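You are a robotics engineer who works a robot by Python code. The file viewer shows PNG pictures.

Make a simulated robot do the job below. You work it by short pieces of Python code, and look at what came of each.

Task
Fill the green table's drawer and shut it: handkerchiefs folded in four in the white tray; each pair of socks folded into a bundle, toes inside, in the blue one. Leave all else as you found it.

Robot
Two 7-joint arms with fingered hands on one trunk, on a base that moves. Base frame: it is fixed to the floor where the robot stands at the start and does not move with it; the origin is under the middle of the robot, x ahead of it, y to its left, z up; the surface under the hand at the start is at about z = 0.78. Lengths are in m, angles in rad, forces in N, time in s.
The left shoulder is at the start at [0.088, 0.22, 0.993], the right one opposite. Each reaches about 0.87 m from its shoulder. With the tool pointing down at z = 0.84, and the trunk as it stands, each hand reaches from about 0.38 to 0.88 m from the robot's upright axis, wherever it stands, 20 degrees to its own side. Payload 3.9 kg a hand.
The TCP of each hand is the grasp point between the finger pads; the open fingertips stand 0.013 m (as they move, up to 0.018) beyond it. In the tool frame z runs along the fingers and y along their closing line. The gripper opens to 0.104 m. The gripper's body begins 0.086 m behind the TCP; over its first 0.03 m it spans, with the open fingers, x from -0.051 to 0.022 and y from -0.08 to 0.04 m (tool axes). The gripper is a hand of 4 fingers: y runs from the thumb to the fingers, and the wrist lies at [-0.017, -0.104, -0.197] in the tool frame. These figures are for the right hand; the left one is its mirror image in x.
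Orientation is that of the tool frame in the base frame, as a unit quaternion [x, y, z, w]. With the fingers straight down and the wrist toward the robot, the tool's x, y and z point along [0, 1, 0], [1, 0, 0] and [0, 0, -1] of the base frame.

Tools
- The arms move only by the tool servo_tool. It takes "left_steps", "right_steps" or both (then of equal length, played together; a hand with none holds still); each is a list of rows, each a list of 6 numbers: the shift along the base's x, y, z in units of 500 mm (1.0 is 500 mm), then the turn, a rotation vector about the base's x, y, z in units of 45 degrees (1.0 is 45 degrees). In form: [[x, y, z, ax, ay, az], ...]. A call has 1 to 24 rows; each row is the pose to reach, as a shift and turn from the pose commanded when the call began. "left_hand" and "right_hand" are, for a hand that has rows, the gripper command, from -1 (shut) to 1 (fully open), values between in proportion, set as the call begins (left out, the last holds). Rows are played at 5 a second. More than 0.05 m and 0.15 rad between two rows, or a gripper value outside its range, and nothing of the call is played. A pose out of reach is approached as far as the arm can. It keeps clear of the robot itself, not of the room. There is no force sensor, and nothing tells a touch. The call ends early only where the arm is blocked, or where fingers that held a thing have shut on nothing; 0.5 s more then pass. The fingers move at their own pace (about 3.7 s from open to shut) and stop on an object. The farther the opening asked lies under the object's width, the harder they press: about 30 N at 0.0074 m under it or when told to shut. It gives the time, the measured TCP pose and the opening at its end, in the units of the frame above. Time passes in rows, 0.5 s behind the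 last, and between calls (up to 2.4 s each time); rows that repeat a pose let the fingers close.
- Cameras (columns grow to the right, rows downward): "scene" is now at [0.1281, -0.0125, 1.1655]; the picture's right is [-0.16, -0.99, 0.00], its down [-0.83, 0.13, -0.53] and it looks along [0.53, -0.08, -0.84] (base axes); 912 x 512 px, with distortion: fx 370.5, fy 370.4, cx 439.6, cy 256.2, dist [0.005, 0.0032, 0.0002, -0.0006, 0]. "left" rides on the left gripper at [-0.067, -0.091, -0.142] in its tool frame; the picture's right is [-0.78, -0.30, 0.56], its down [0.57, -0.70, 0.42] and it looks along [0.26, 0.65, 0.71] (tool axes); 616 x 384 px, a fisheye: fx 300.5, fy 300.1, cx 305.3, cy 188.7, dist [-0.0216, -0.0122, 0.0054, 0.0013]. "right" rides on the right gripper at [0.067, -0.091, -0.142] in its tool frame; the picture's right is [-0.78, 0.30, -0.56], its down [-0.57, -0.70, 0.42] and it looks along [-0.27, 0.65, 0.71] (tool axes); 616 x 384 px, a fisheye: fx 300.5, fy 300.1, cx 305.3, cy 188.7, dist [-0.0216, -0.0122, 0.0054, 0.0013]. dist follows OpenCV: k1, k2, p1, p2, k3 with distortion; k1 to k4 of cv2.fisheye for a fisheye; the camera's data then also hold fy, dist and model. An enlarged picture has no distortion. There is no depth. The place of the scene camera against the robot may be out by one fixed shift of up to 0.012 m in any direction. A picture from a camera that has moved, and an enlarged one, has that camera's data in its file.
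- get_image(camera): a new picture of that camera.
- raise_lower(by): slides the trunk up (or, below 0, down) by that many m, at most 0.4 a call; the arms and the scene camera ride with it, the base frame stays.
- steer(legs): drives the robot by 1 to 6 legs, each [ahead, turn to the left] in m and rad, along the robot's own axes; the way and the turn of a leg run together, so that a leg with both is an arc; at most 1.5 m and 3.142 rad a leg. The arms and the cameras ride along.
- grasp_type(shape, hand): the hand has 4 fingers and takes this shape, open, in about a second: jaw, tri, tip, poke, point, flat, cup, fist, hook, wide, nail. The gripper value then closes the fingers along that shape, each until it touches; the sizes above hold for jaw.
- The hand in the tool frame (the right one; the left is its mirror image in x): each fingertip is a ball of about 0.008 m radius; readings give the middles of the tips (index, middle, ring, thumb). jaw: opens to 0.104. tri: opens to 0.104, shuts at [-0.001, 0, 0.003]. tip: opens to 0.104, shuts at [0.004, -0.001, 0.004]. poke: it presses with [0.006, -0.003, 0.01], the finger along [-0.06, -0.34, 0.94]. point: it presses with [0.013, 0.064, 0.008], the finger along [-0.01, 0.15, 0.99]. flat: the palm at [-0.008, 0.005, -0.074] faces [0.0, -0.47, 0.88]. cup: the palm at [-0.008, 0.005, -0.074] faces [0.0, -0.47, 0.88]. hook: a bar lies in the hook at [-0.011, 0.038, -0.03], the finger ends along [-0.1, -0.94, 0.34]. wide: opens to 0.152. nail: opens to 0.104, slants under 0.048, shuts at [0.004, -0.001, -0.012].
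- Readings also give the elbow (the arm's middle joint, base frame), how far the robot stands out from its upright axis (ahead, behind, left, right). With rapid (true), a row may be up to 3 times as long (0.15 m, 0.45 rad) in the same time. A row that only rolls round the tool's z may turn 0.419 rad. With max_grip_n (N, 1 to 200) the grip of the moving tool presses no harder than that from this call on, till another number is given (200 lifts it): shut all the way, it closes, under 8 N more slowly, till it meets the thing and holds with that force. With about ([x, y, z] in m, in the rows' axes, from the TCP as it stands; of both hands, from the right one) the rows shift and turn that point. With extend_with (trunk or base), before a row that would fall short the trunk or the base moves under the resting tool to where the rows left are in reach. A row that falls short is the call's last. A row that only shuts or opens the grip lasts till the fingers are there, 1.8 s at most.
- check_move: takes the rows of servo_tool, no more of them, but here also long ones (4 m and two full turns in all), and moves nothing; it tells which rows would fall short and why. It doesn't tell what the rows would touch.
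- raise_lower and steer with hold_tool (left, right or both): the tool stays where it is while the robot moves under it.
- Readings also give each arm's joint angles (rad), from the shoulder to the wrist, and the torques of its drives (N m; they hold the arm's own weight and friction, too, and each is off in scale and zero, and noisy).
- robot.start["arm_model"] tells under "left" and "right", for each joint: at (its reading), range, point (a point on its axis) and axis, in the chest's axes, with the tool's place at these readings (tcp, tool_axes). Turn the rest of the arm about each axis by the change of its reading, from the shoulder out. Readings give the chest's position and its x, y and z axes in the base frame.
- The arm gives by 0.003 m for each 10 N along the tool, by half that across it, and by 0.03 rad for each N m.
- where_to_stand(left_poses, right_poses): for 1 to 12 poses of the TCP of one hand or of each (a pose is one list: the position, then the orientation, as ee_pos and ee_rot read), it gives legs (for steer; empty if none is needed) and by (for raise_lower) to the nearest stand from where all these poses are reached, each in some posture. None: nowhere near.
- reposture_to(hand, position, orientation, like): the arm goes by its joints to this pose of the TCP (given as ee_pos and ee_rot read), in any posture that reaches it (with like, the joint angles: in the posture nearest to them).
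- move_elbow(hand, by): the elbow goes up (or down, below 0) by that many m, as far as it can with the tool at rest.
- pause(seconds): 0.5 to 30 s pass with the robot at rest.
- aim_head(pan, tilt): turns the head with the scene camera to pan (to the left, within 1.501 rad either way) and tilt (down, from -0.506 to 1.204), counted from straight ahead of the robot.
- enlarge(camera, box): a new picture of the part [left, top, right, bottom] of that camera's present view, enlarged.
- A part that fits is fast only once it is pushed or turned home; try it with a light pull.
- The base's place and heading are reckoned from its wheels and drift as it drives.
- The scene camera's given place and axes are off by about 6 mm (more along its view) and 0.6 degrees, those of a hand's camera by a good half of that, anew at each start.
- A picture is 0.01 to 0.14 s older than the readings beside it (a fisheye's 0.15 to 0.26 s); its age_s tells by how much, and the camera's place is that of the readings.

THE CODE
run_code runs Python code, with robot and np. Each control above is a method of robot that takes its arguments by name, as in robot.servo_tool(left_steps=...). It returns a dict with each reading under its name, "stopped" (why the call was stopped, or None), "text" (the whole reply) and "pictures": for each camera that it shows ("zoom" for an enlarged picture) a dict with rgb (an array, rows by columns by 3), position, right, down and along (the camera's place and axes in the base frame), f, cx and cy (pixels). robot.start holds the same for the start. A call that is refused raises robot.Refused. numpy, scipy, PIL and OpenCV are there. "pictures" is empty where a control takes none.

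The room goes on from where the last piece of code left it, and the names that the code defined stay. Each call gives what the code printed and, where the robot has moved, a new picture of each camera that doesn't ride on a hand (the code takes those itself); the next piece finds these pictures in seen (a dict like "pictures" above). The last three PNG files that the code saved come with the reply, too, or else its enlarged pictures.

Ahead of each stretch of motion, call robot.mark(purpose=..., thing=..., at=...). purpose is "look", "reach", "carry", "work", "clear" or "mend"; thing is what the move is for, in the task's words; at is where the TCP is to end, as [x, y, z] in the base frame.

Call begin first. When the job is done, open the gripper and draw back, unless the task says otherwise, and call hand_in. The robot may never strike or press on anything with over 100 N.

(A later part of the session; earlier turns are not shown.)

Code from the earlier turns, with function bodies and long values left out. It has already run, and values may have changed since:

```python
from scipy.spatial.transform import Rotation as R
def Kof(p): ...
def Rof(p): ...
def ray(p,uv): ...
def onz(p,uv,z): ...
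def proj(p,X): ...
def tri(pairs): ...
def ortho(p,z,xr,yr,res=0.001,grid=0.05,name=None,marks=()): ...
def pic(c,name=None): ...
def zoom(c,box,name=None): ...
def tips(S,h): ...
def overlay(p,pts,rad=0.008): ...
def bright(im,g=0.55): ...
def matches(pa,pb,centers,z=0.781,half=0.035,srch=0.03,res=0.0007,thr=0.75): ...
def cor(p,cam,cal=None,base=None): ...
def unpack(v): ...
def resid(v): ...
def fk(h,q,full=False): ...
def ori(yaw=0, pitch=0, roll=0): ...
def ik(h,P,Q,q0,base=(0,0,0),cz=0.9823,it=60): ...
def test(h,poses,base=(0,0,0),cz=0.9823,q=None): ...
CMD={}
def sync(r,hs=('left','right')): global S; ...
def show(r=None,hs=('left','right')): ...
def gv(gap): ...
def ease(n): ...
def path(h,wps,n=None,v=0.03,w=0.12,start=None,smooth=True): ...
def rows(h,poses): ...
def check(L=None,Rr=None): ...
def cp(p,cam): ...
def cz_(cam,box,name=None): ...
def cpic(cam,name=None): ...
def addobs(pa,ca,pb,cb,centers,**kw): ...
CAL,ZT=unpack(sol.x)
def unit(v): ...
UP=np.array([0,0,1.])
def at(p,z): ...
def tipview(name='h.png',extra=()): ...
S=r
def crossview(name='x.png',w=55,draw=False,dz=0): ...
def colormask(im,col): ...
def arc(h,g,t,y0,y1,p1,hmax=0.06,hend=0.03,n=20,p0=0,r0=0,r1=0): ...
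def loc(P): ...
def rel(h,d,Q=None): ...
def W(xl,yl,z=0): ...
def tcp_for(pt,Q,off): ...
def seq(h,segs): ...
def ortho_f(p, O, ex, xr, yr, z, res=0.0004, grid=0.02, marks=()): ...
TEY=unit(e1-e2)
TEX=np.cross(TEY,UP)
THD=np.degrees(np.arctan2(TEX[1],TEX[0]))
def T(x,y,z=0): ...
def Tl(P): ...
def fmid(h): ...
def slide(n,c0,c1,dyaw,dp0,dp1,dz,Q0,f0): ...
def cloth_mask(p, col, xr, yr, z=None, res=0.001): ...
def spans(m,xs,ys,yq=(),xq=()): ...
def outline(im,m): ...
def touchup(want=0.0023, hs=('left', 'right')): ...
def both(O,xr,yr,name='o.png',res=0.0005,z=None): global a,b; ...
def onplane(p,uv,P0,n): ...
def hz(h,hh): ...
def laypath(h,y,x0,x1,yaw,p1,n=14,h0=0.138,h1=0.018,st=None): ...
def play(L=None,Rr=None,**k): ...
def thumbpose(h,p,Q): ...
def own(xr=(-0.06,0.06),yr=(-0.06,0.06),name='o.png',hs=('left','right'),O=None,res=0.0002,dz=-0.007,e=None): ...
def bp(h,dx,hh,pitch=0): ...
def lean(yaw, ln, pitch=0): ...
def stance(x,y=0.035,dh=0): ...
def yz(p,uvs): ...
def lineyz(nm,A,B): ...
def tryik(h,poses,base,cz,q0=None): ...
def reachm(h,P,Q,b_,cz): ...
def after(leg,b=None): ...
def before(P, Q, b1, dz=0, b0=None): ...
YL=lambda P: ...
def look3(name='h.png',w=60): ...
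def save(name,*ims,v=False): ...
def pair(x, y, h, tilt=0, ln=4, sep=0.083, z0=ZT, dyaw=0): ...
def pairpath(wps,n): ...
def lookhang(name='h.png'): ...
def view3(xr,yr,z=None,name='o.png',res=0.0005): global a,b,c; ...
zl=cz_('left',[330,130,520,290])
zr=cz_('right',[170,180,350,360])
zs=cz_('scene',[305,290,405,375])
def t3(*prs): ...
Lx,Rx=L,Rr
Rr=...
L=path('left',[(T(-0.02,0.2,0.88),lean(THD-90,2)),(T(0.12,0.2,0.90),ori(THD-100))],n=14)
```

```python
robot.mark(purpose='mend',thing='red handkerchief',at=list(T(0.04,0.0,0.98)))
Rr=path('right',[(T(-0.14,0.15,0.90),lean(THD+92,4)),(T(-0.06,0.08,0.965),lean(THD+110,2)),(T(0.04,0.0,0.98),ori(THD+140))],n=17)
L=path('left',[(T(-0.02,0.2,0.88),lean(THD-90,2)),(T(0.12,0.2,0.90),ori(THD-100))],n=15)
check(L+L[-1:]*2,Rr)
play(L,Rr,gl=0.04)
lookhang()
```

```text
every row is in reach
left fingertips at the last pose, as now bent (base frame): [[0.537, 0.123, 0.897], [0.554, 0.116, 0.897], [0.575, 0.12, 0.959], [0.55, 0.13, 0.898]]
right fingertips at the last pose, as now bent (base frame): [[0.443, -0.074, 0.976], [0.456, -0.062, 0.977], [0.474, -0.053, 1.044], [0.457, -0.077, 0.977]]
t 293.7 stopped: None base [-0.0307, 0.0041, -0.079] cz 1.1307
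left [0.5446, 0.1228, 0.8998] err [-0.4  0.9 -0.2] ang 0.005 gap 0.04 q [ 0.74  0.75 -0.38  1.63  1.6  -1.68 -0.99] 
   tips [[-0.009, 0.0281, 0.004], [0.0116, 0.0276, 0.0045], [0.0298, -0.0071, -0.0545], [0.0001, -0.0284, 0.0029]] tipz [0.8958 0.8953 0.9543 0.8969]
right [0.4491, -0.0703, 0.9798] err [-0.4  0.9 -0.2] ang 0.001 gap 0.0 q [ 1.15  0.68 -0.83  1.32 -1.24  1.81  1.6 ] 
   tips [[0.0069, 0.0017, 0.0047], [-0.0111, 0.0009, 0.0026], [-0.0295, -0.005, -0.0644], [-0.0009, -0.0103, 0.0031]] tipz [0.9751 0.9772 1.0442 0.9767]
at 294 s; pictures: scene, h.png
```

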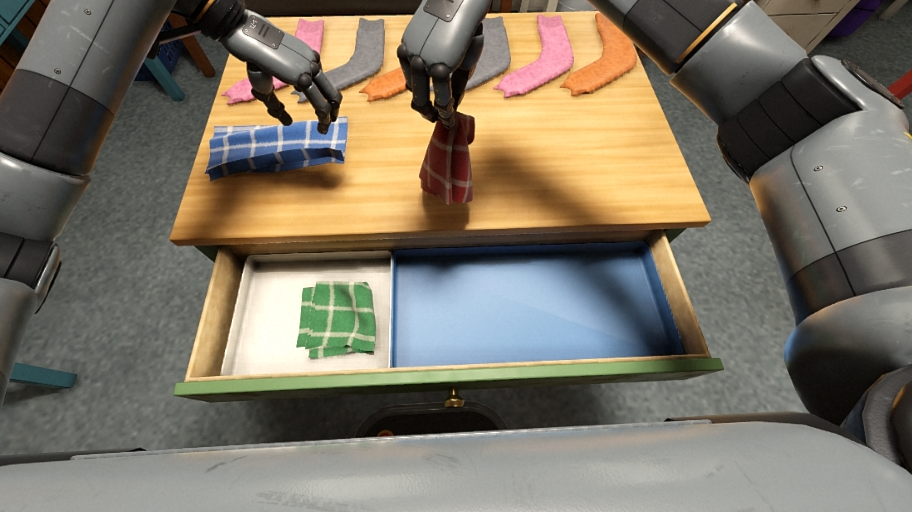

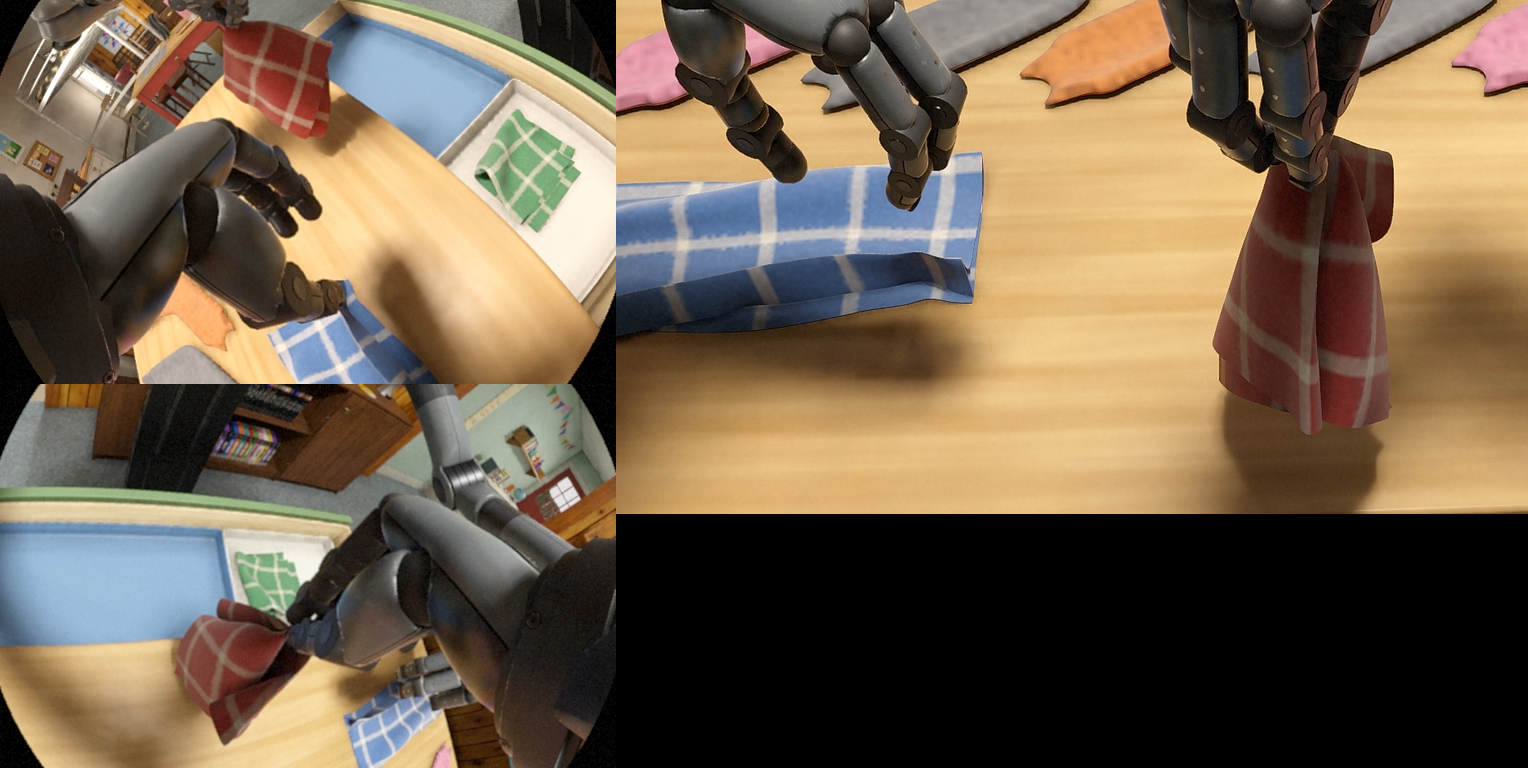

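```python
zl=cz_('left',[190,0,350,160]); zr=cz_('right',[165,200,335,370]); zs=cz_('scene',[400,95,500,215])
save('h.png',bright(zl['rgb'],0.5),bright(zr['rgb'],0.45)); save('s.png',bright(zs['rgb'],0.45))
```

```text
at 295 s; pictures: h.png, s.png
```

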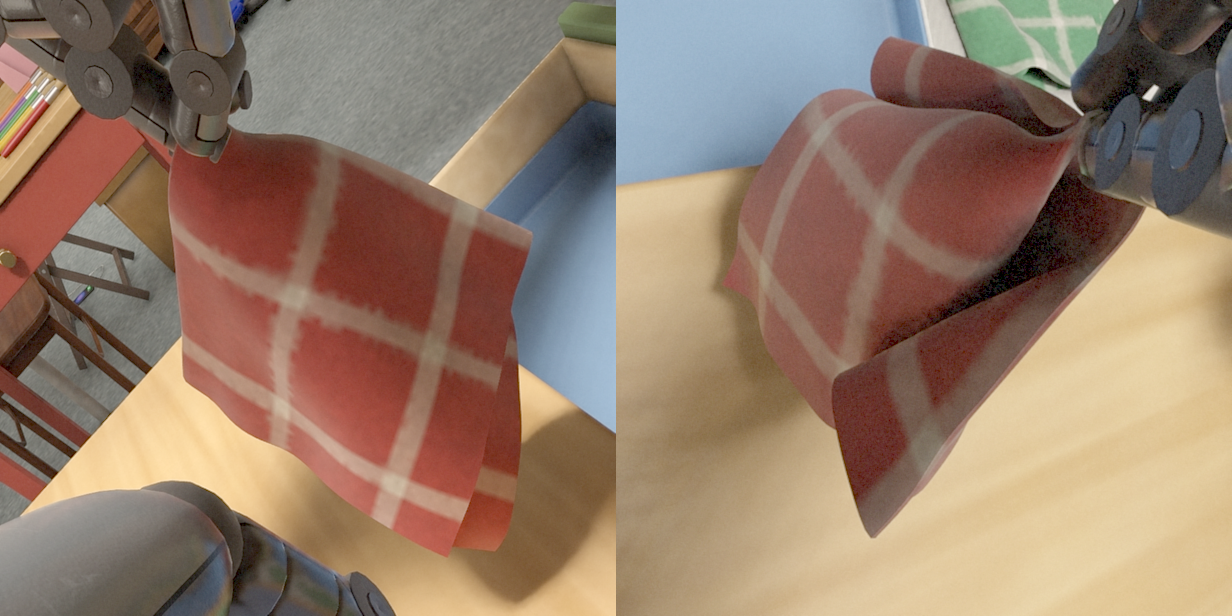

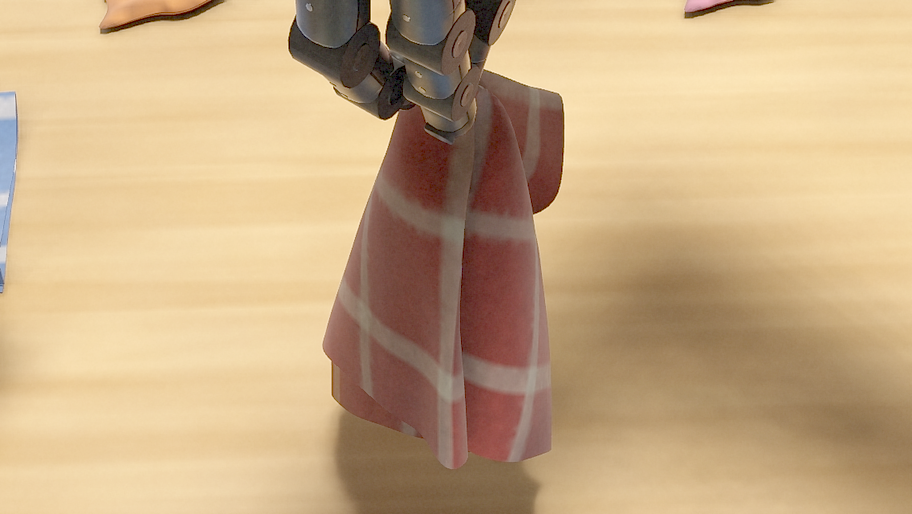

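```python
print('ridge tip',t3((zr,(873-616,536)),(zl,(185,381))), t3((zr,(873-616,536)),(zs,(561,97))))
print('ridge stripe',t3((zr,(928-616,470)),(zl,(183,343))))
print('L cross1',t3((zl,(291,297)),(zs,(375,200))),'L cross2',t3((zl,(433,350)),(zs,(362,315))))
print('L corner',t3((zl,(450,556)),(zs,(324,350))), 'L crease end',t3((zl,(531,235)),(zs,(455,468))))
print('R flap corner',t3((zr,(834-616,378)),(zs,(548,208))))
print(Tl(S['right_ee_pos']),S['right_ee_pos'][2])
```

```text
ridge tip (array([ 0.1084, -0.0458,  0.9105]), ([0.0002929963433308849, 0.0002929963433308305],)) (array([ 0.1082, -0.0468,  0.9096]), ([0.001342534801530321, 0.0013425348015303747],))
ridge stripe (array([ 0.0982, -0.0365,  0.9237]), ([0.0007684217513232457, 0.0007684217513234065],))
L cross1 (array([0.0559, 0.0167, 0.9238]), ([0.005273807270859483, 0.005273807270859394],)) L cross2 (array([0.0361, 0.0237, 0.884 ]), ([0.00015440529092759471, 0.00015440529092761637],))
L corner (array([0.0774, 0.0365, 0.8216]), ([0.004336571652108798, 0.004336571652108807],)) L crease end (array([-0.0194, -0.0047,  0.8722]), ([6.088745660849308e-06, 6.088745660709463e-06],))
R flap corner (array([ 0.0767, -0.0425,  0.8886]), ([9.135585110428293e-05, 9.135585110436782e-05],))
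[0.0395 0.0008] 0.9798
at 295 s; pictures: none, as the robot has not moved
```

```python
def TV(v): return v[0]*TEX+v[1]*TEY+v[2]*UP
def frame(zv,yv):
    zv=np.array(zv,float); zv/=np.linalg.norm(zv); yv=np.array(yv,float); yv-=zv*(yv@zv); yv/=np.linalg.norm(yv)
    return R.from_matrix(np.c_[np.cross(yv,zv),yv,zv])
def ridge_pose(P0,hd,el,s,depth,ln,back=0):
    hd=np.radians(hd+THD); el=np.radians(el); ln=np.radians(ln)
    e=np.array([np.cos(hd),np.sin(hd),0]); n=np.cross(UP,e)
    r=e*np.cos(el)-UP*np.sin(el); d=-e*np.sin(el)-UP*np.cos(el)
    zv=-e*np.sin(ln)-UP*np.cos(ln); Q=frame(zv,-n)
    return (P0+s*r+depth*d-(0.0035+back)*zv-CAL['left'][6:9],Q)
PRh=T(-0.01,0.03,0.975); QRh=ori(THD+152,-22)
pre=ridge_pose(PRh-[0,0,0.004],-22,38,0.08,0.014,32,0.065)
fin=ridge_pose(PRh-[0,0,0.004],-22,38,0.08,0.014,32,0.0)
Rr=path('right',[(PRh,QRh)],n=8); L=path('left',[(T(0.14,0.09,0.95),lean(THD-105,-15)),pre],n=12)
check(L+[fin],Rr+Rr[-1:]*5)
print(reachm('left',*pre,S['robot x, y, heading'],1.131),reachm('left',*fin,S['robot x, y, heading'],1.131),Tl(pre[0]),pre[0][2])
```

```text
every row is in reach
left fingertips at the last pose, as now bent (base frame): [[0.431, -0.086, 0.914], [0.446, -0.094, 0.903], [0.503, -0.083, 0.942], [0.463, -0.039, 0.91]]
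right fingertips at the last pose, as now bent (base frame): [[0.398, -0.042, 0.971], [0.408, -0.027, 0.972], [0.402, -0.001, 1.037], [0.411, -0.041, 0.976]]
0.6179613589618874 0.5877248152999086 [ 0.0743 -0.0072] 0.9671495761938801
at 295 s; pictures: scene
```

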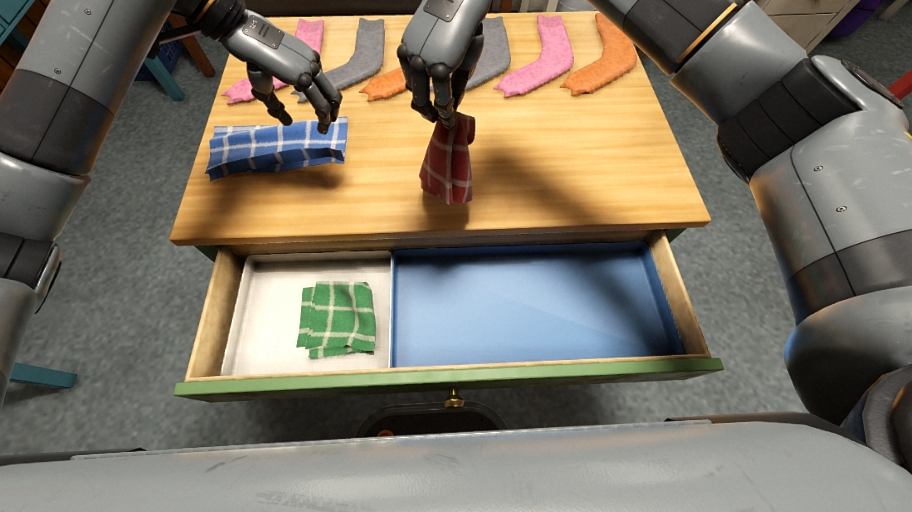

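```python
L=path('left',[(T(0.115,0.085,0.965),lean(THD-108,-20))],n=8)
play(L,Rr)
pl=cpic('left'); pr=cpic('right'); ps=cpic('scene')
ctr=PRh+TV([0.05,-0.02,-0.05])
def zat(cam,P,w):
    p0=cpic(cam); u,v=proj(p0,P)[0]; W,H=(912,512) if cam=='scene' else (616,384)
    u=np.clip(u,w,W-w); v=np.clip(v,w,H-w); return cz_(cam,[u-w,v-w,u+w,v+w])
zl=zat('left',ctr,100); zr=zat('right',ctr,100); zs=zat('scene',ctr,65)
save('h.png',bright(zl['rgb'],0.5),bright(zr['rgb'],0.45)); save('s.png',bright(zs['rgb'],0.45))
```

```text
t 297.8 stopped: None base [-0.0307, 0.0041, -0.079] cz 1.13
left [0.5304, 0.0074, 0.9656] err [-0.6 -0.3  0.6] ang 0.008 gap 0.04 q [ 1.16  0.52 -0.6   1.19  1.88 -1.84 -0.84] 
   tips [[-0.009, 0.0281, 0.004], [0.0116, 0.0276, 0.0045], [0.0298, -0.0071, -0.0545], [0.0001, -0.0284, 0.0029]] tipz [0.9676 0.9604 1.0064 0.96  ]
right [0.4022, -0.0366, 0.975] err [0.2 0.7 0. ] ang 0.005 gap 0.0 q [ 1.31  0.69 -1.    1.64 -1.42  1.74  1.7 ] 
   tips [[0.0069, 0.0017, 0.0047], [-0.0111, 0.0009, 0.0026], [-0.0295, -0.005, -0.0644], [-0.0009, -0.0103, 0.0031]] tipz [0.97   0.9723 1.0365 0.976 ]
at 298 s; pictures: scene, h.png, s.png
```

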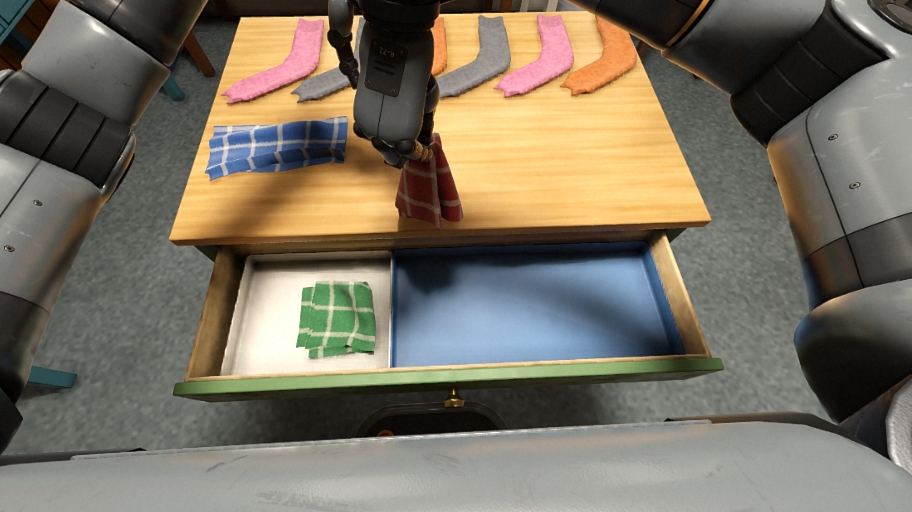

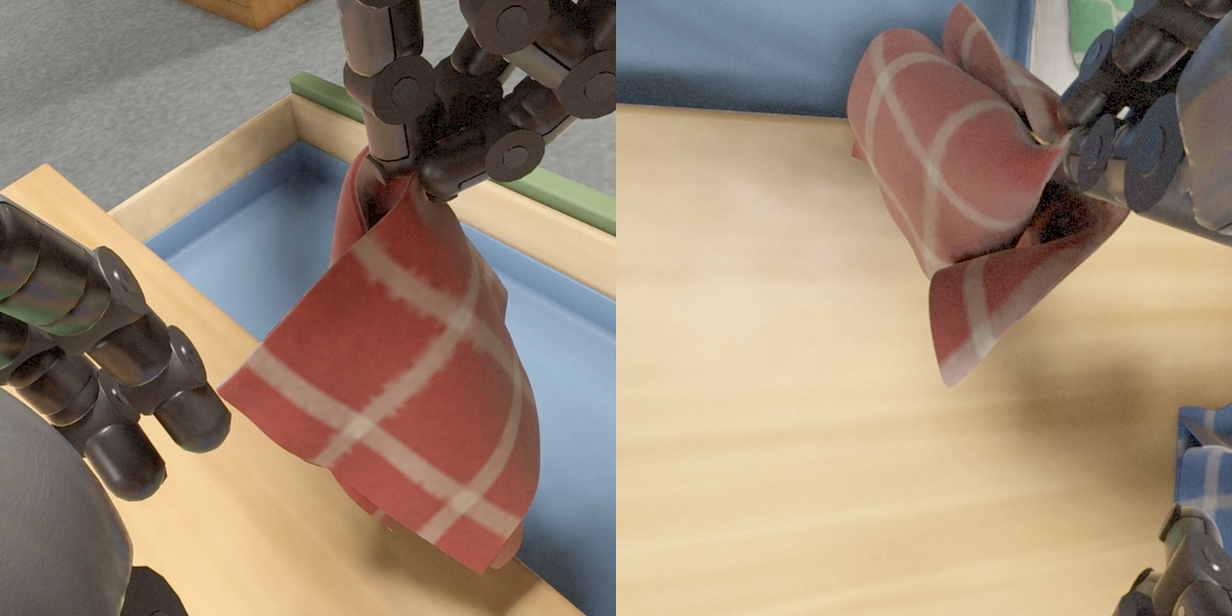

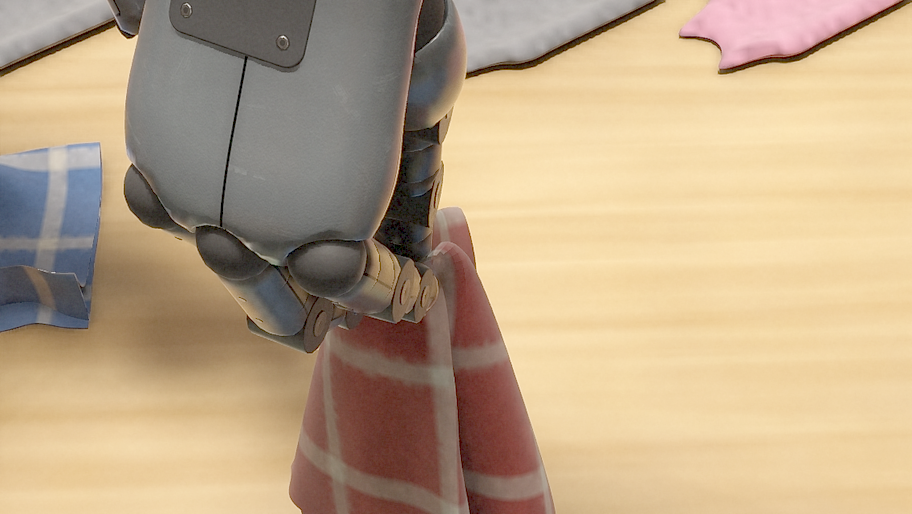

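```python
A1=t3((zr,(948-616,386)),(zl,(218,390)))[0]; A2=t3((zr,(988-616,352)),(zl,(257,350)))[0]; A3=t3((zr,(1112-616,235)),(zl,(358,243)))[0]
print(A1,A2,A3,t3((zr,(948-616,386)),(zs,(455,208))))
d=A1-A3; print('heading',np.degrees(np.arctan2(d[1],d[0])),'elev',np.degrees(np.arctan2(-d[2],np.hypot(d[0],d[1]))),np.linalg.norm(d))
print('L corner',t3((zl,(483,573)),(zs,(290,490))))
```

```text
[0.0728 0.0088 0.9161] [0.0586 0.0169 0.93  ] [0.0229 0.0382 0.9623] (array([0.0754, 0.0092, 0.9127]), ([0.0002808250415612458, 0.00028082504156115156],))
heading -30.505671520279726 elev 38.57916489675137 0.07408650349422627
L corner (array([0.0228, 0.0758, 0.819 ]), ([0.0023207638444599395, 0.0023207638444598827],))
at 298 s; pictures: none, as the robot has not moved
```

```python
P0=T(A1[0],A1[1],A1[2])
pre=ridge_pose(P0,-30.5,38.6,-0.024,0.015,30,0.045); fin=ridge_pose(P0,-30.5,38.6,-0.024,0.015,30,0.0)
L=path('left',[pre,fin],n=9); check(L,None)
play(L,None)
ctr=P0
zl=zat('left',ctr,80); zr=zat('right',ctr,90)
save('h.png',bright(zl['rgb'],0.5),bright(zr['rgb'],0.45))
```

```text
every row is in reach
left fingertips at the last pose, as now bent (base frame): [[0.437, -0.07, 0.922], [0.451, -0.08, 0.912], [0.508, -0.078, 0.953], [0.476, -0.028, 0.919]]
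t 300.3 stopped: None base [-0.0307, 0.0041, -0.079] cz 1.1308
left [0.4612, -0.0527, 0.9208] err [-0.1  0.3  0.1] ang 0.003 gap 0.04 q [ 1.29  0.38 -0.94  1.12  2.03 -1.84 -0.85] 
   tips [[-0.009, 0.0281, 0.004], [0.0116, 0.0276, 0.0045], [0.0298, -0.0071, -0.0545], [0.0001, -0.0284, 0.0029]] tipz [0.9218 0.9111 0.9532 0.9182]
at 301 s; pictures: scene, h.png
```

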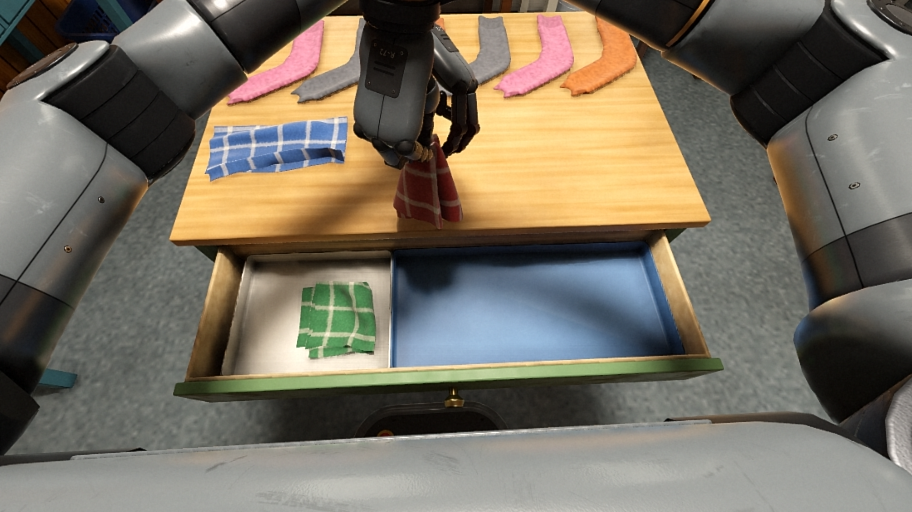

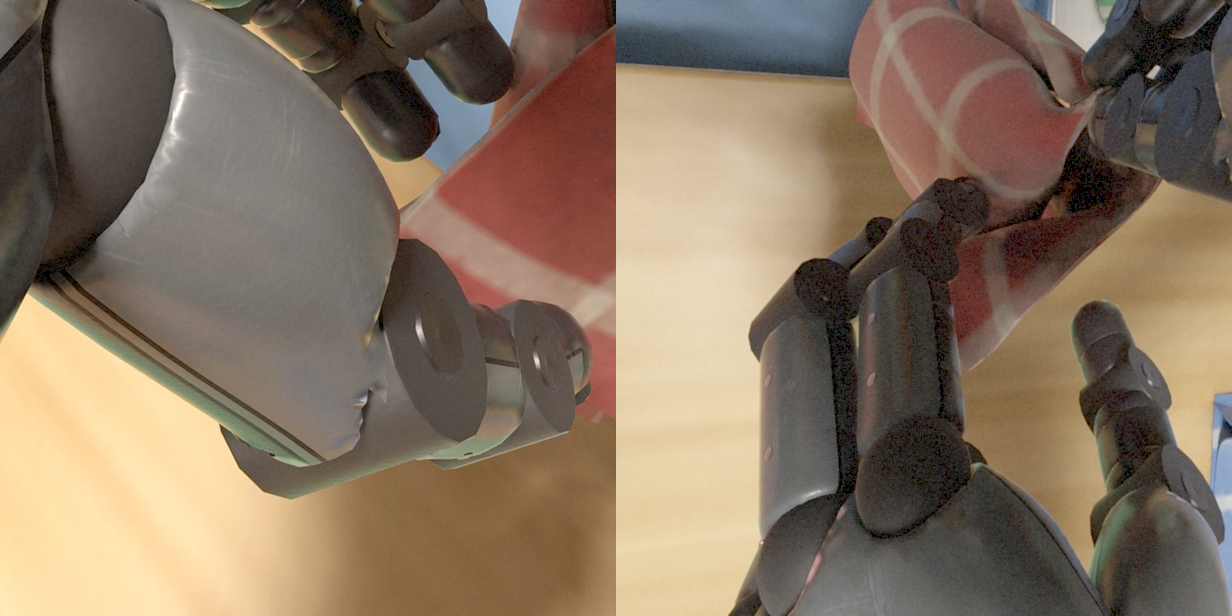

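```python
play([CMD['left']]*2,None,gl=0,max_grip_n=18)
def pair(x,y,h,tilt=0,lnl=0,lnr=8,sep=0.076,z0=ZT):
    Rt=R.from_rotvec(np.radians(tilt)*TEX)
    return ((T(x,y,z0+h+0.0005)-at(CAL['left'][6:9],0)-0.002*TEX,Rt*lean(THD-90,lnl)),(T(x-sep,y,z0+h+0.0055)-at(CAL['right'][6:9],0)-0.002*TEX-0.002*TEY,Rt*lean(THD+90,lnr)))
pl_,pr_=pair(0.045,0.035,0.172)
midL=(T(0.058,0.024,0.942),lean(THD-105,-15)); midR=(T(-0.017,0.033,0.964),lean(THD+122,3,-12))
L=path('left',[midL,pl_],n=12); Rr=path('right',[midR,pr_],n=12)
print([round(float(np.linalg.norm(p[0]-q[0])),3) for p,q in zip(L,Rr)]); check(L,Rr)
```

```text
t 303.9 stopped: None base [-0.0307, 0.0041, -0.079] cz 1.1308
left [0.4613, -0.053, 0.9211] err [0.  0.  0.4] ang 0.001 gap 0.0 q [ 1.29  0.38 -0.93  1.11  2.03 -1.85 -0.85] 
   tips [[-0.0073, 0.0043, 0.0043], [0.0104, 0.0008, 0.0054], [0.0298, -0.0072, -0.0613], [0.0006, -0.0086, 0.0039]] tipz [0.921  0.9112 0.9593 0.9174]
[0.081, 0.08, 0.079, 0.079, 0.079, 0.079, 0.08, 0.079, 0.079, 0.078, 0.077, 0.076]
every row is in reach
left fingertips at the last pose, as now bent (base frame): [[0.447, -0.043, 0.946], [0.465, -0.042, 0.946], [0.485, -0.036, 1.013], [0.456, -0.031, 0.947]]
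right fingertips at the last pose, as now bent (base frame): [[0.373, -0.028, 0.95], [0.391, -0.03, 0.954], [0.4, -0.037, 1.023], [0.38, -0.04, 0.953]]
at 304 s; pictures: scene
```

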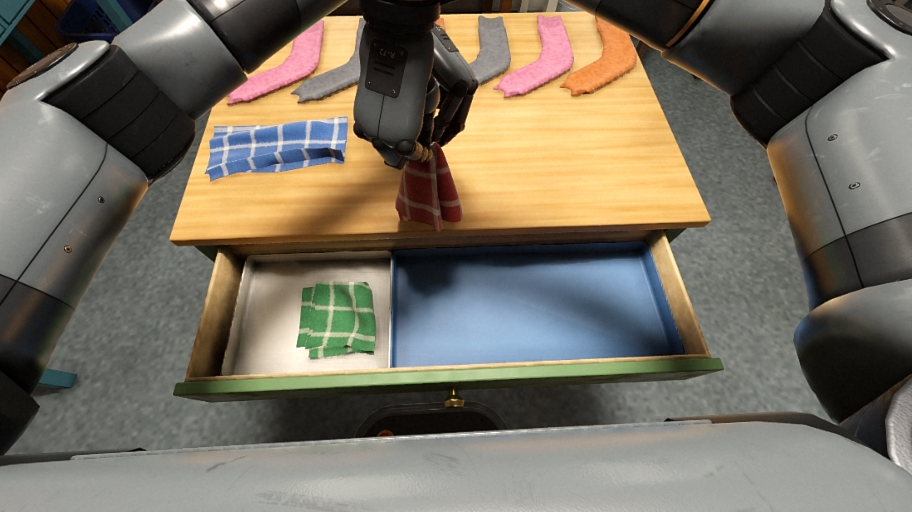

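```python
play(L,Rr)
ctr=(np.array(S['left_ee_pos'])+S['right_ee_pos'])/2-[0,0,0.05]
zl=zat('left',ctr,115); zr=zat('right',ctr,115); zs=zat('scene',ctr,75)
save('h.png',bright(zl['rgb'],0.5),bright(zr['rgb'],0.45)); save('s.png',bright(zs['rgb'],0.45))
```

```text
t 309.6 stopped: None base [-0.0307, 0.0041, -0.079] cz 1.131
left [0.454, -0.0401, 0.9504] err [-1.2 -0.4  0.3] ang 0.003 gap 0.0 q [ 1.05  0.9  -0.86  2.03  1.64 -1.19 -0.33] 
   tips [[-0.0073, 0.0043, 0.0043], [0.0104, 0.0008, 0.0054], [0.0296, -0.0051, -0.0645], [0.0006, -0.0086, 0.0039]] tipz [0.9461 0.945  1.015  0.9465]
right [0.3797, -0.0306, 0.9554] err [-0.2  0.3  0.3] ang 0.005 gap 0.0 q [ 0.94  1.01 -0.8   2.04 -1.55  1.14  2.62] 
   tips [[0.0069, 0.003, 0.0039], [-0.011, -0.0002, 0.0023], [-0.0295, -0.005, -0.0644], [0.0005, -0.0096, 0.003]] tipz [0.9506 0.9547 1.0233 0.9523]
at 310 s; pictures: scene, h.png, s.png
```

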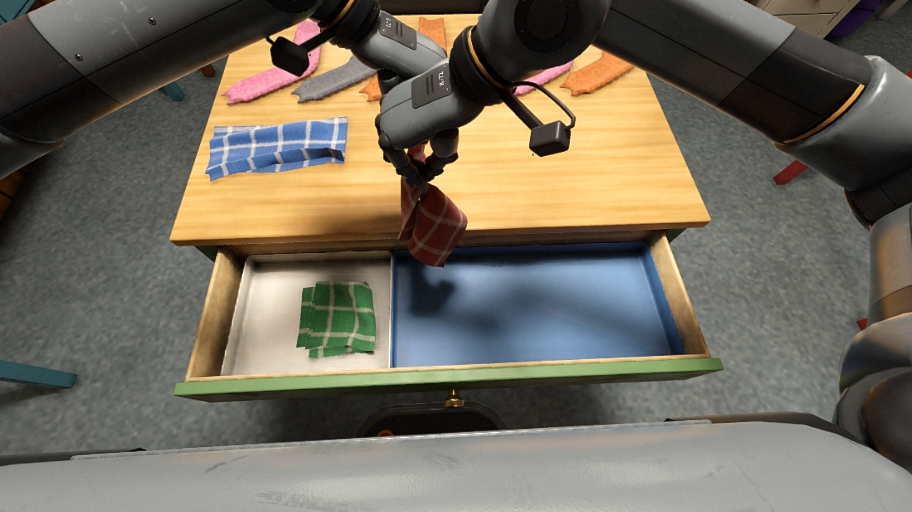

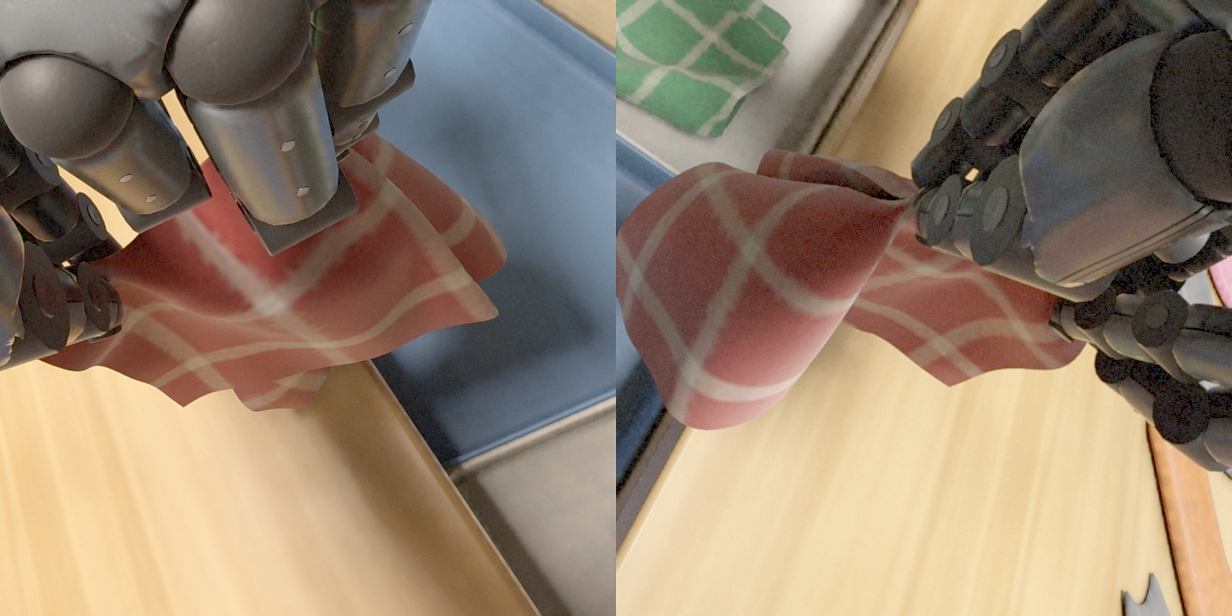

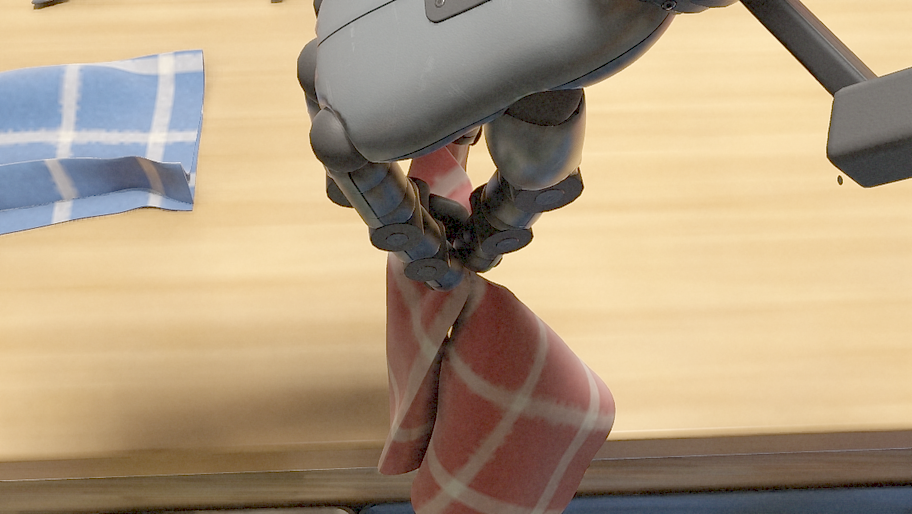

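```python
zl=cz_('left',[350,215,470,335]); zr=cz_('right',[120,190,314,384]); zs=cz_('scene',[385,175,485,280])
save('h.png',bright(zl['rgb'],0.55),bright(zr['rgb'],0.5)); save('s.png',bright(zs['rgb'],0.45))
```

```text
at 310 s; pictures: h.png, s.png
```

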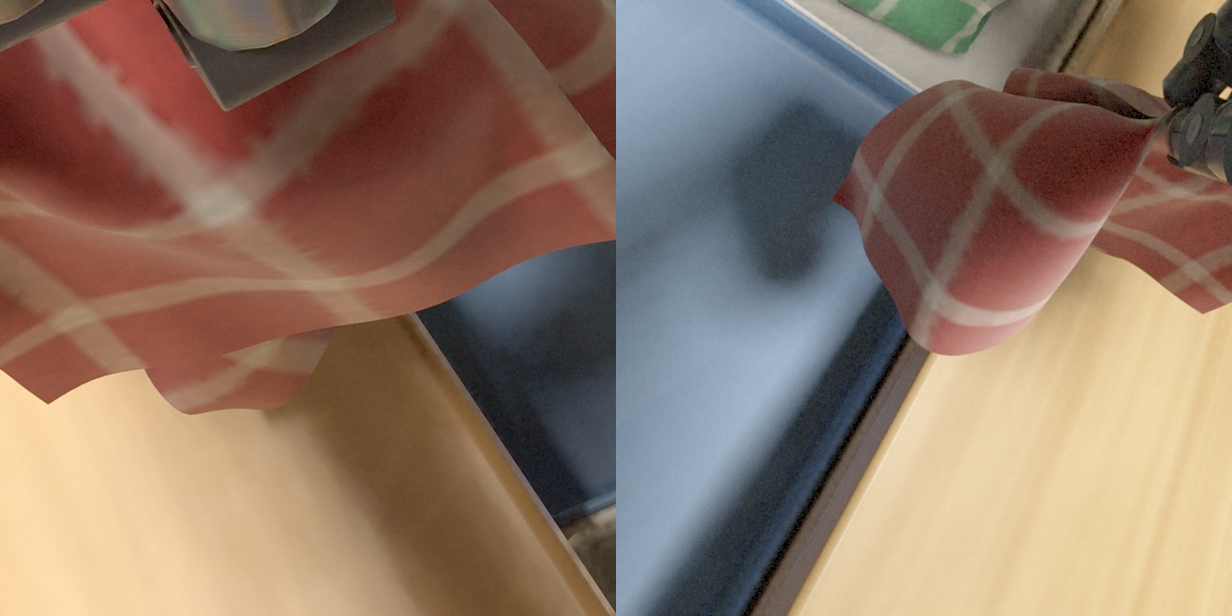

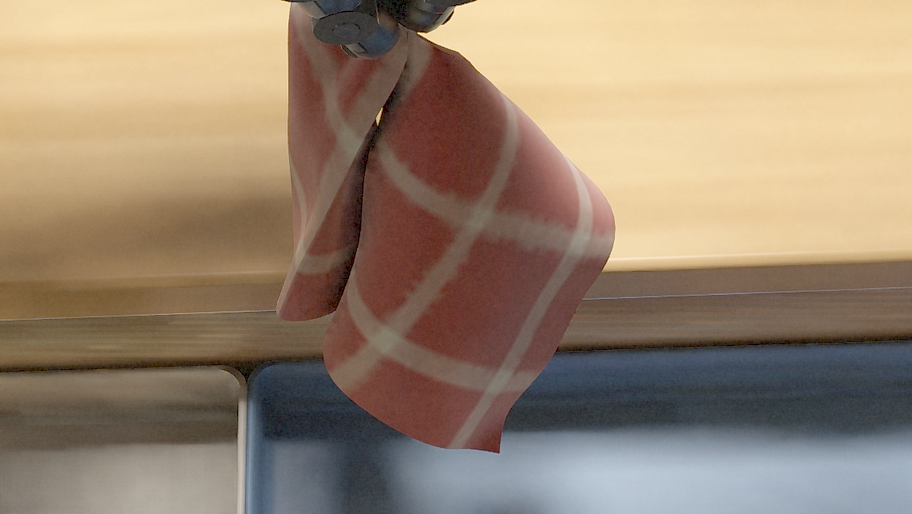

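```python
robot.mark(purpose='mend',thing='red handkerchief',at=list(T(0.10,0.10,1.06)))
pl_,pr_=pair(0.075,0.04,0.245)
L=path('left',[pl_],n=6); Rr=path('right',[pr_],n=6)
L2=path('left',[(T(0.10,0.08,1.06),ori(THD-45,0,0)*R.identity()),(T(0.10,0.11,1.065),ori(THD,0,25))],n=16,start=L[-1])
R2=path('right',[(T(-0.03,-0.03,1.045),lean(THD+70,8)),(T(0.04,-0.17,0.96),ori(THD+20,0,20))],n=16,start=Rr[-1])
check(L+L2,Rr+R2)
```

```text
every row is in reach
left fingertips at the last pose, as now bent (base frame): [[0.521, 0.029, 1.058], [0.519, 0.046, 1.066], [0.512, 0.034, 1.136], [0.509, 0.037, 1.062]]
right fingertips at the last pose, as now bent (base frame): [[0.437, -0.231, 0.959], [0.438, -0.249, 0.954], [0.444, -0.29, 1.01], [0.426, -0.242, 0.957]]
at 310 s; pictures: scene
```

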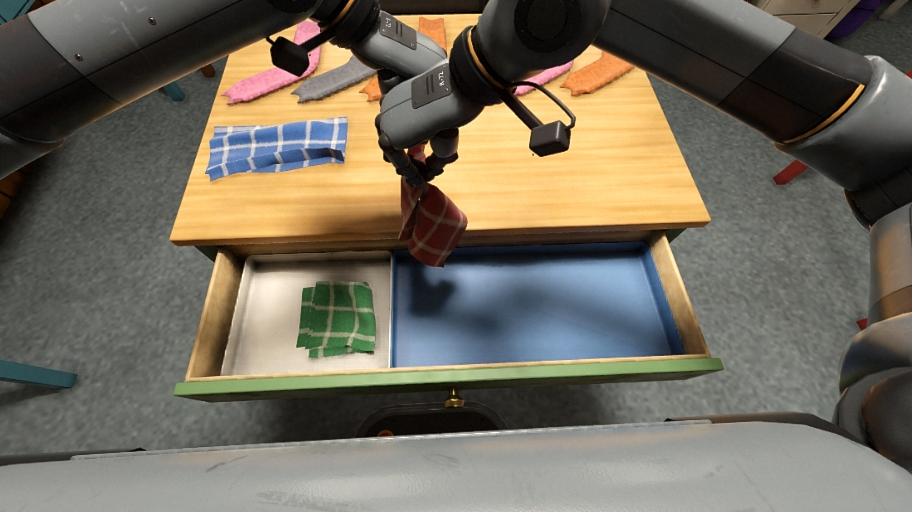

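```python
play(L,Rr,gr=0.036,quiet=True)
play(L2,R2)
ctr=T(0.10,0.06,0.92)
zl=cpic('left'); zr=cpic('right'); zs=zat('scene',ctr,110)
save('h.png',bright(zl['rgb'],0.6),bright(zr['rgb'],0.6)); save('s.png',bright(zs['rgb'],0.5))
```

```text
t 316.3 stopped: None base [-0.0307, 0.0041, -0.079] cz 1.1306
left [0.5167, 0.034, 1.066] err [-1.3  0.2  1. ] ang 0.008 gap 0.0 q [ 1.62  0.89 -1.26  2.07  1.08 -1.86  1.26] 
   tips [[-0.0073, 0.0043, 0.0043], [0.0106, -0.0005, 0.0042], [0.0296, -0.0051, -0.0645], [0.0002, -0.0085, 0.0039]] tipz [1.059  1.0667 1.1369 1.0625]
right [0.4352, -0.24, 0.96] err [-0.9  0.6  0. ] ang 0.004 gap 0.0344 q [ 2.26  1.77 -2.56  2.04 -0.89  0.48  3.  ] 
   tips [[0.0085, 0.0257, 0.0042], [-0.0111, 0.0259, 0.0043], [-0.03, -0.0074, -0.0541], [0.0001, -0.0268, 0.0029]] tipz [0.9589 0.9522 1.0007 0.9573]
at 317 s; pictures: scene, h.png, s.png
```

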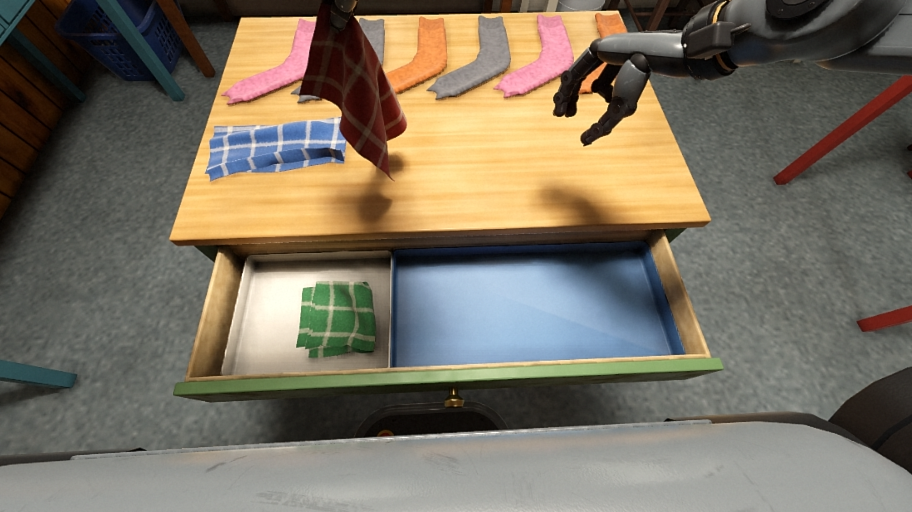

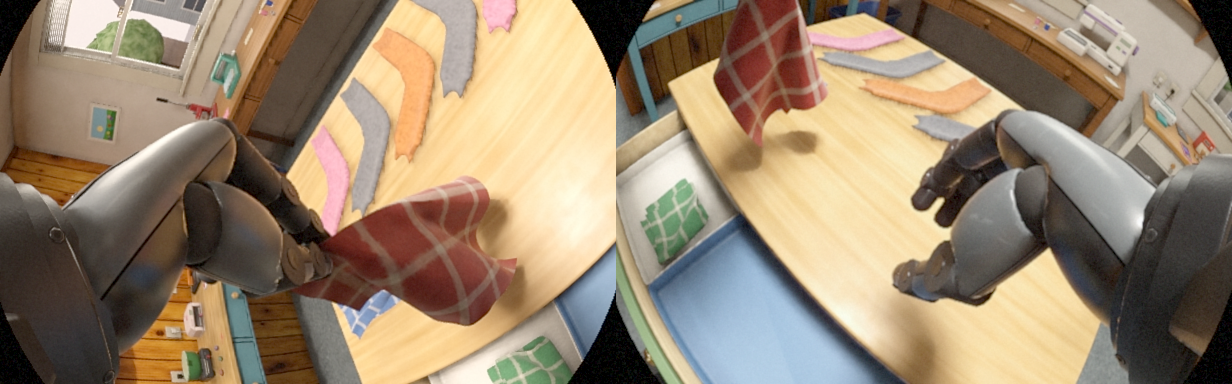

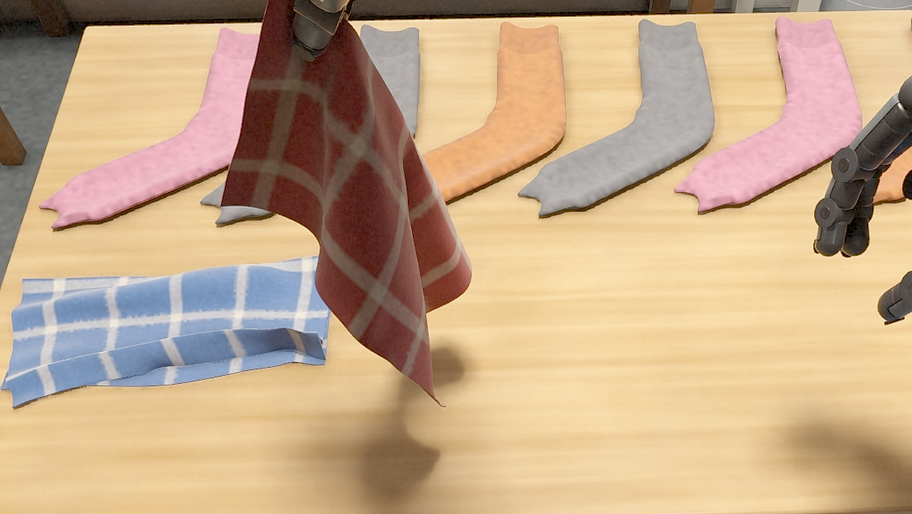

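```python
zl=cz_('left',[370,160,540,330]); zr=cz_('right',[85,0,235,150]); zs=cz_('scene',[320,60,430,190])
save('h.png',bright(zl['rgb'],0.55),bright(zr['rgb'],0.5)); save('s.png',bright(zs['rgb'],0.45))
```

```text
at 320 s; pictures: h.png, s.png
```

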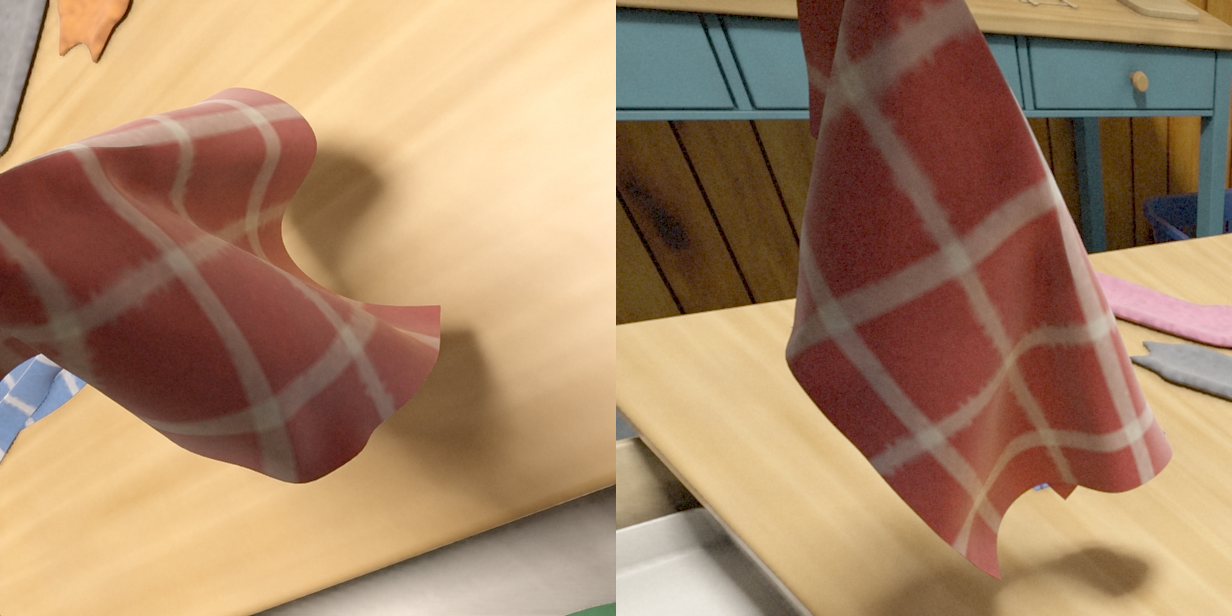

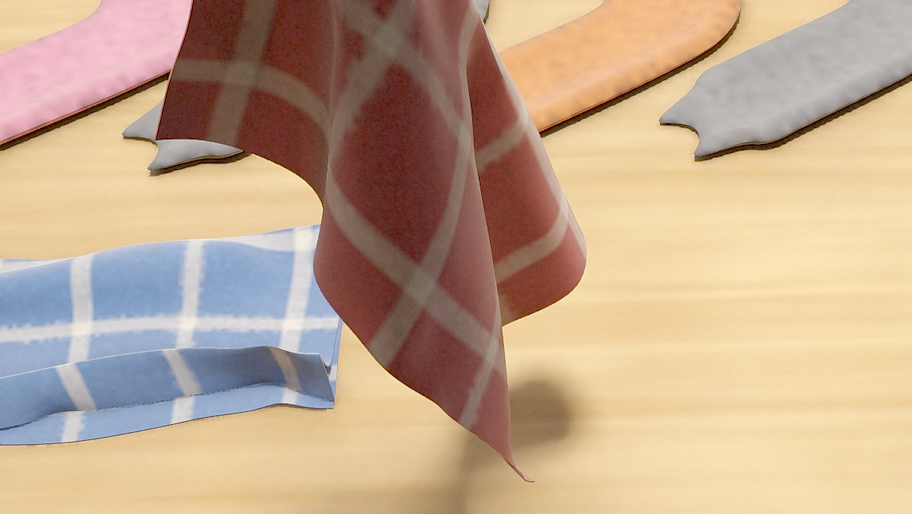

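```python
E=t3((zl,(294,112)),(zr,(1146-616,482)));print('end',E)
C1=t3((zl,(256,113)),(zr,(1135-616,432)));print('cross1',C1, t3((zl,(256,113)),(zs,(570,222))))
C2=t3((zl,(174,126)),(zr,(1103-616,328)));print('cross2',C2)
print('2nd stripe end',t3((zl,(284,208)),(zr,(1068-616,483))),'2nd cross',t3((zl,(254,222)),(zr,(1048-616,437))))
print('corner',t3((zl,(440,306)),(zr,(1000-616,579)),(zs,(534,481))))
print('lobe far',t3((zl,(222,90)),(zr,(1171-616,450))))
print('pinch',Tl(S['left_ee_pos']),S['left_ee_pos'][2])
```

```text
end (array([0.141 , 0.0551, 0.867 ]), ([0.0012347670204781534, 0.001234767020478306],))
cross1 (array([0.1381, 0.0589, 0.8964]), ([0.0008291977924902566, 0.0008291977924900953],)) (array([0.1444, 0.0598, 0.8832]), ([0.0019513450951196213, 0.0019513450951195446],))
cross2 (array([0.1322, 0.0702, 0.9445]), ([0.0004727225937948757, 0.00047272259379460167],))
2nd stripe end (array([0.1172, 0.0885, 0.8541]), ([0.0016925523214574292, 0.0016925523214575133],)) 2nd cross (array([0.1112, 0.0923, 0.8823]), ([0.0006294555129871298, 0.0006294555129869331],))
corner (array([0.064 , 0.0784, 0.8213]), ([0.0009433140060060314, 0.0010767788750078058, 0.000375174006062184],))
lobe far (array([0.1703, 0.0694, 0.8673]), ([0.001319511605991044, 0.0013195116059912448],))
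pinch [0.0987 0.1101] 1.066
at 320 s; pictures: none, as the robot has not moved
```

```python
pts=[(330,295),(295,262),(282,230),(284,208),(298,188),(312,165),(316,145),(311,127),(294,112),(280,101),(260,91),(240,88),(222,91),(205,100)]
for uv in pts:
    zz=0.867 if uv[1]<150 else 0.867-(uv[1]-150)/58*0.013
    print(uv,Tl(onz(zl,uv,zz)).round(4))
for uv in [(1085,488),(1110,492),(1130,489),(1146,482),(1160,472),(1170,458),(1169,442),(1160,425)]:
    print('R',uv,Tl(onz(zr,(uv[0]-616,uv[1]),0.866)).round(4))
print(Tl(zr['position']),zr['position'][2],Tl(zl['position']),zl['position'][2])
```

```text
(330, 295) [0.086  0.1042]
(295, 262) [0.1024 0.1038]
(282, 230) [0.1138 0.0965]
(284, 208) [0.1189 0.088 ]
(298, 188) [0.1203 0.0769]
(312, 165) [0.1222 0.0652]
(316, 145) [0.1262 0.058 ]
(311, 127) [0.133  0.0544]
(294, 112) [0.1423 0.0547]
(280, 101) [0.1498 0.0554]
(260, 91) [0.1592 0.058 ]
(240, 88) [0.1665 0.063 ]
(222, 91) [0.1715 0.0694]
(205, 100) [0.174  0.0777]
R (1085, 488) [0.1121 0.0685]
R (1110, 492) [0.1203 0.0595]
R (1130, 489) [0.13   0.0561]
R (1146, 482) [0.1405 0.0562]
R (1160, 472) [0.1521 0.0588]
R (1170, 458) [0.1647 0.0655]
R (1169, 442) [0.1738 0.077 ]
R (1160, 425) [0.18   0.0919]
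[-0.0532 -0.19  ] 1.1147839220839433 [ 0.0107 -0.0059] 1.1662555962502312
at 320 s; pictures: none, as the robot has not moved
```

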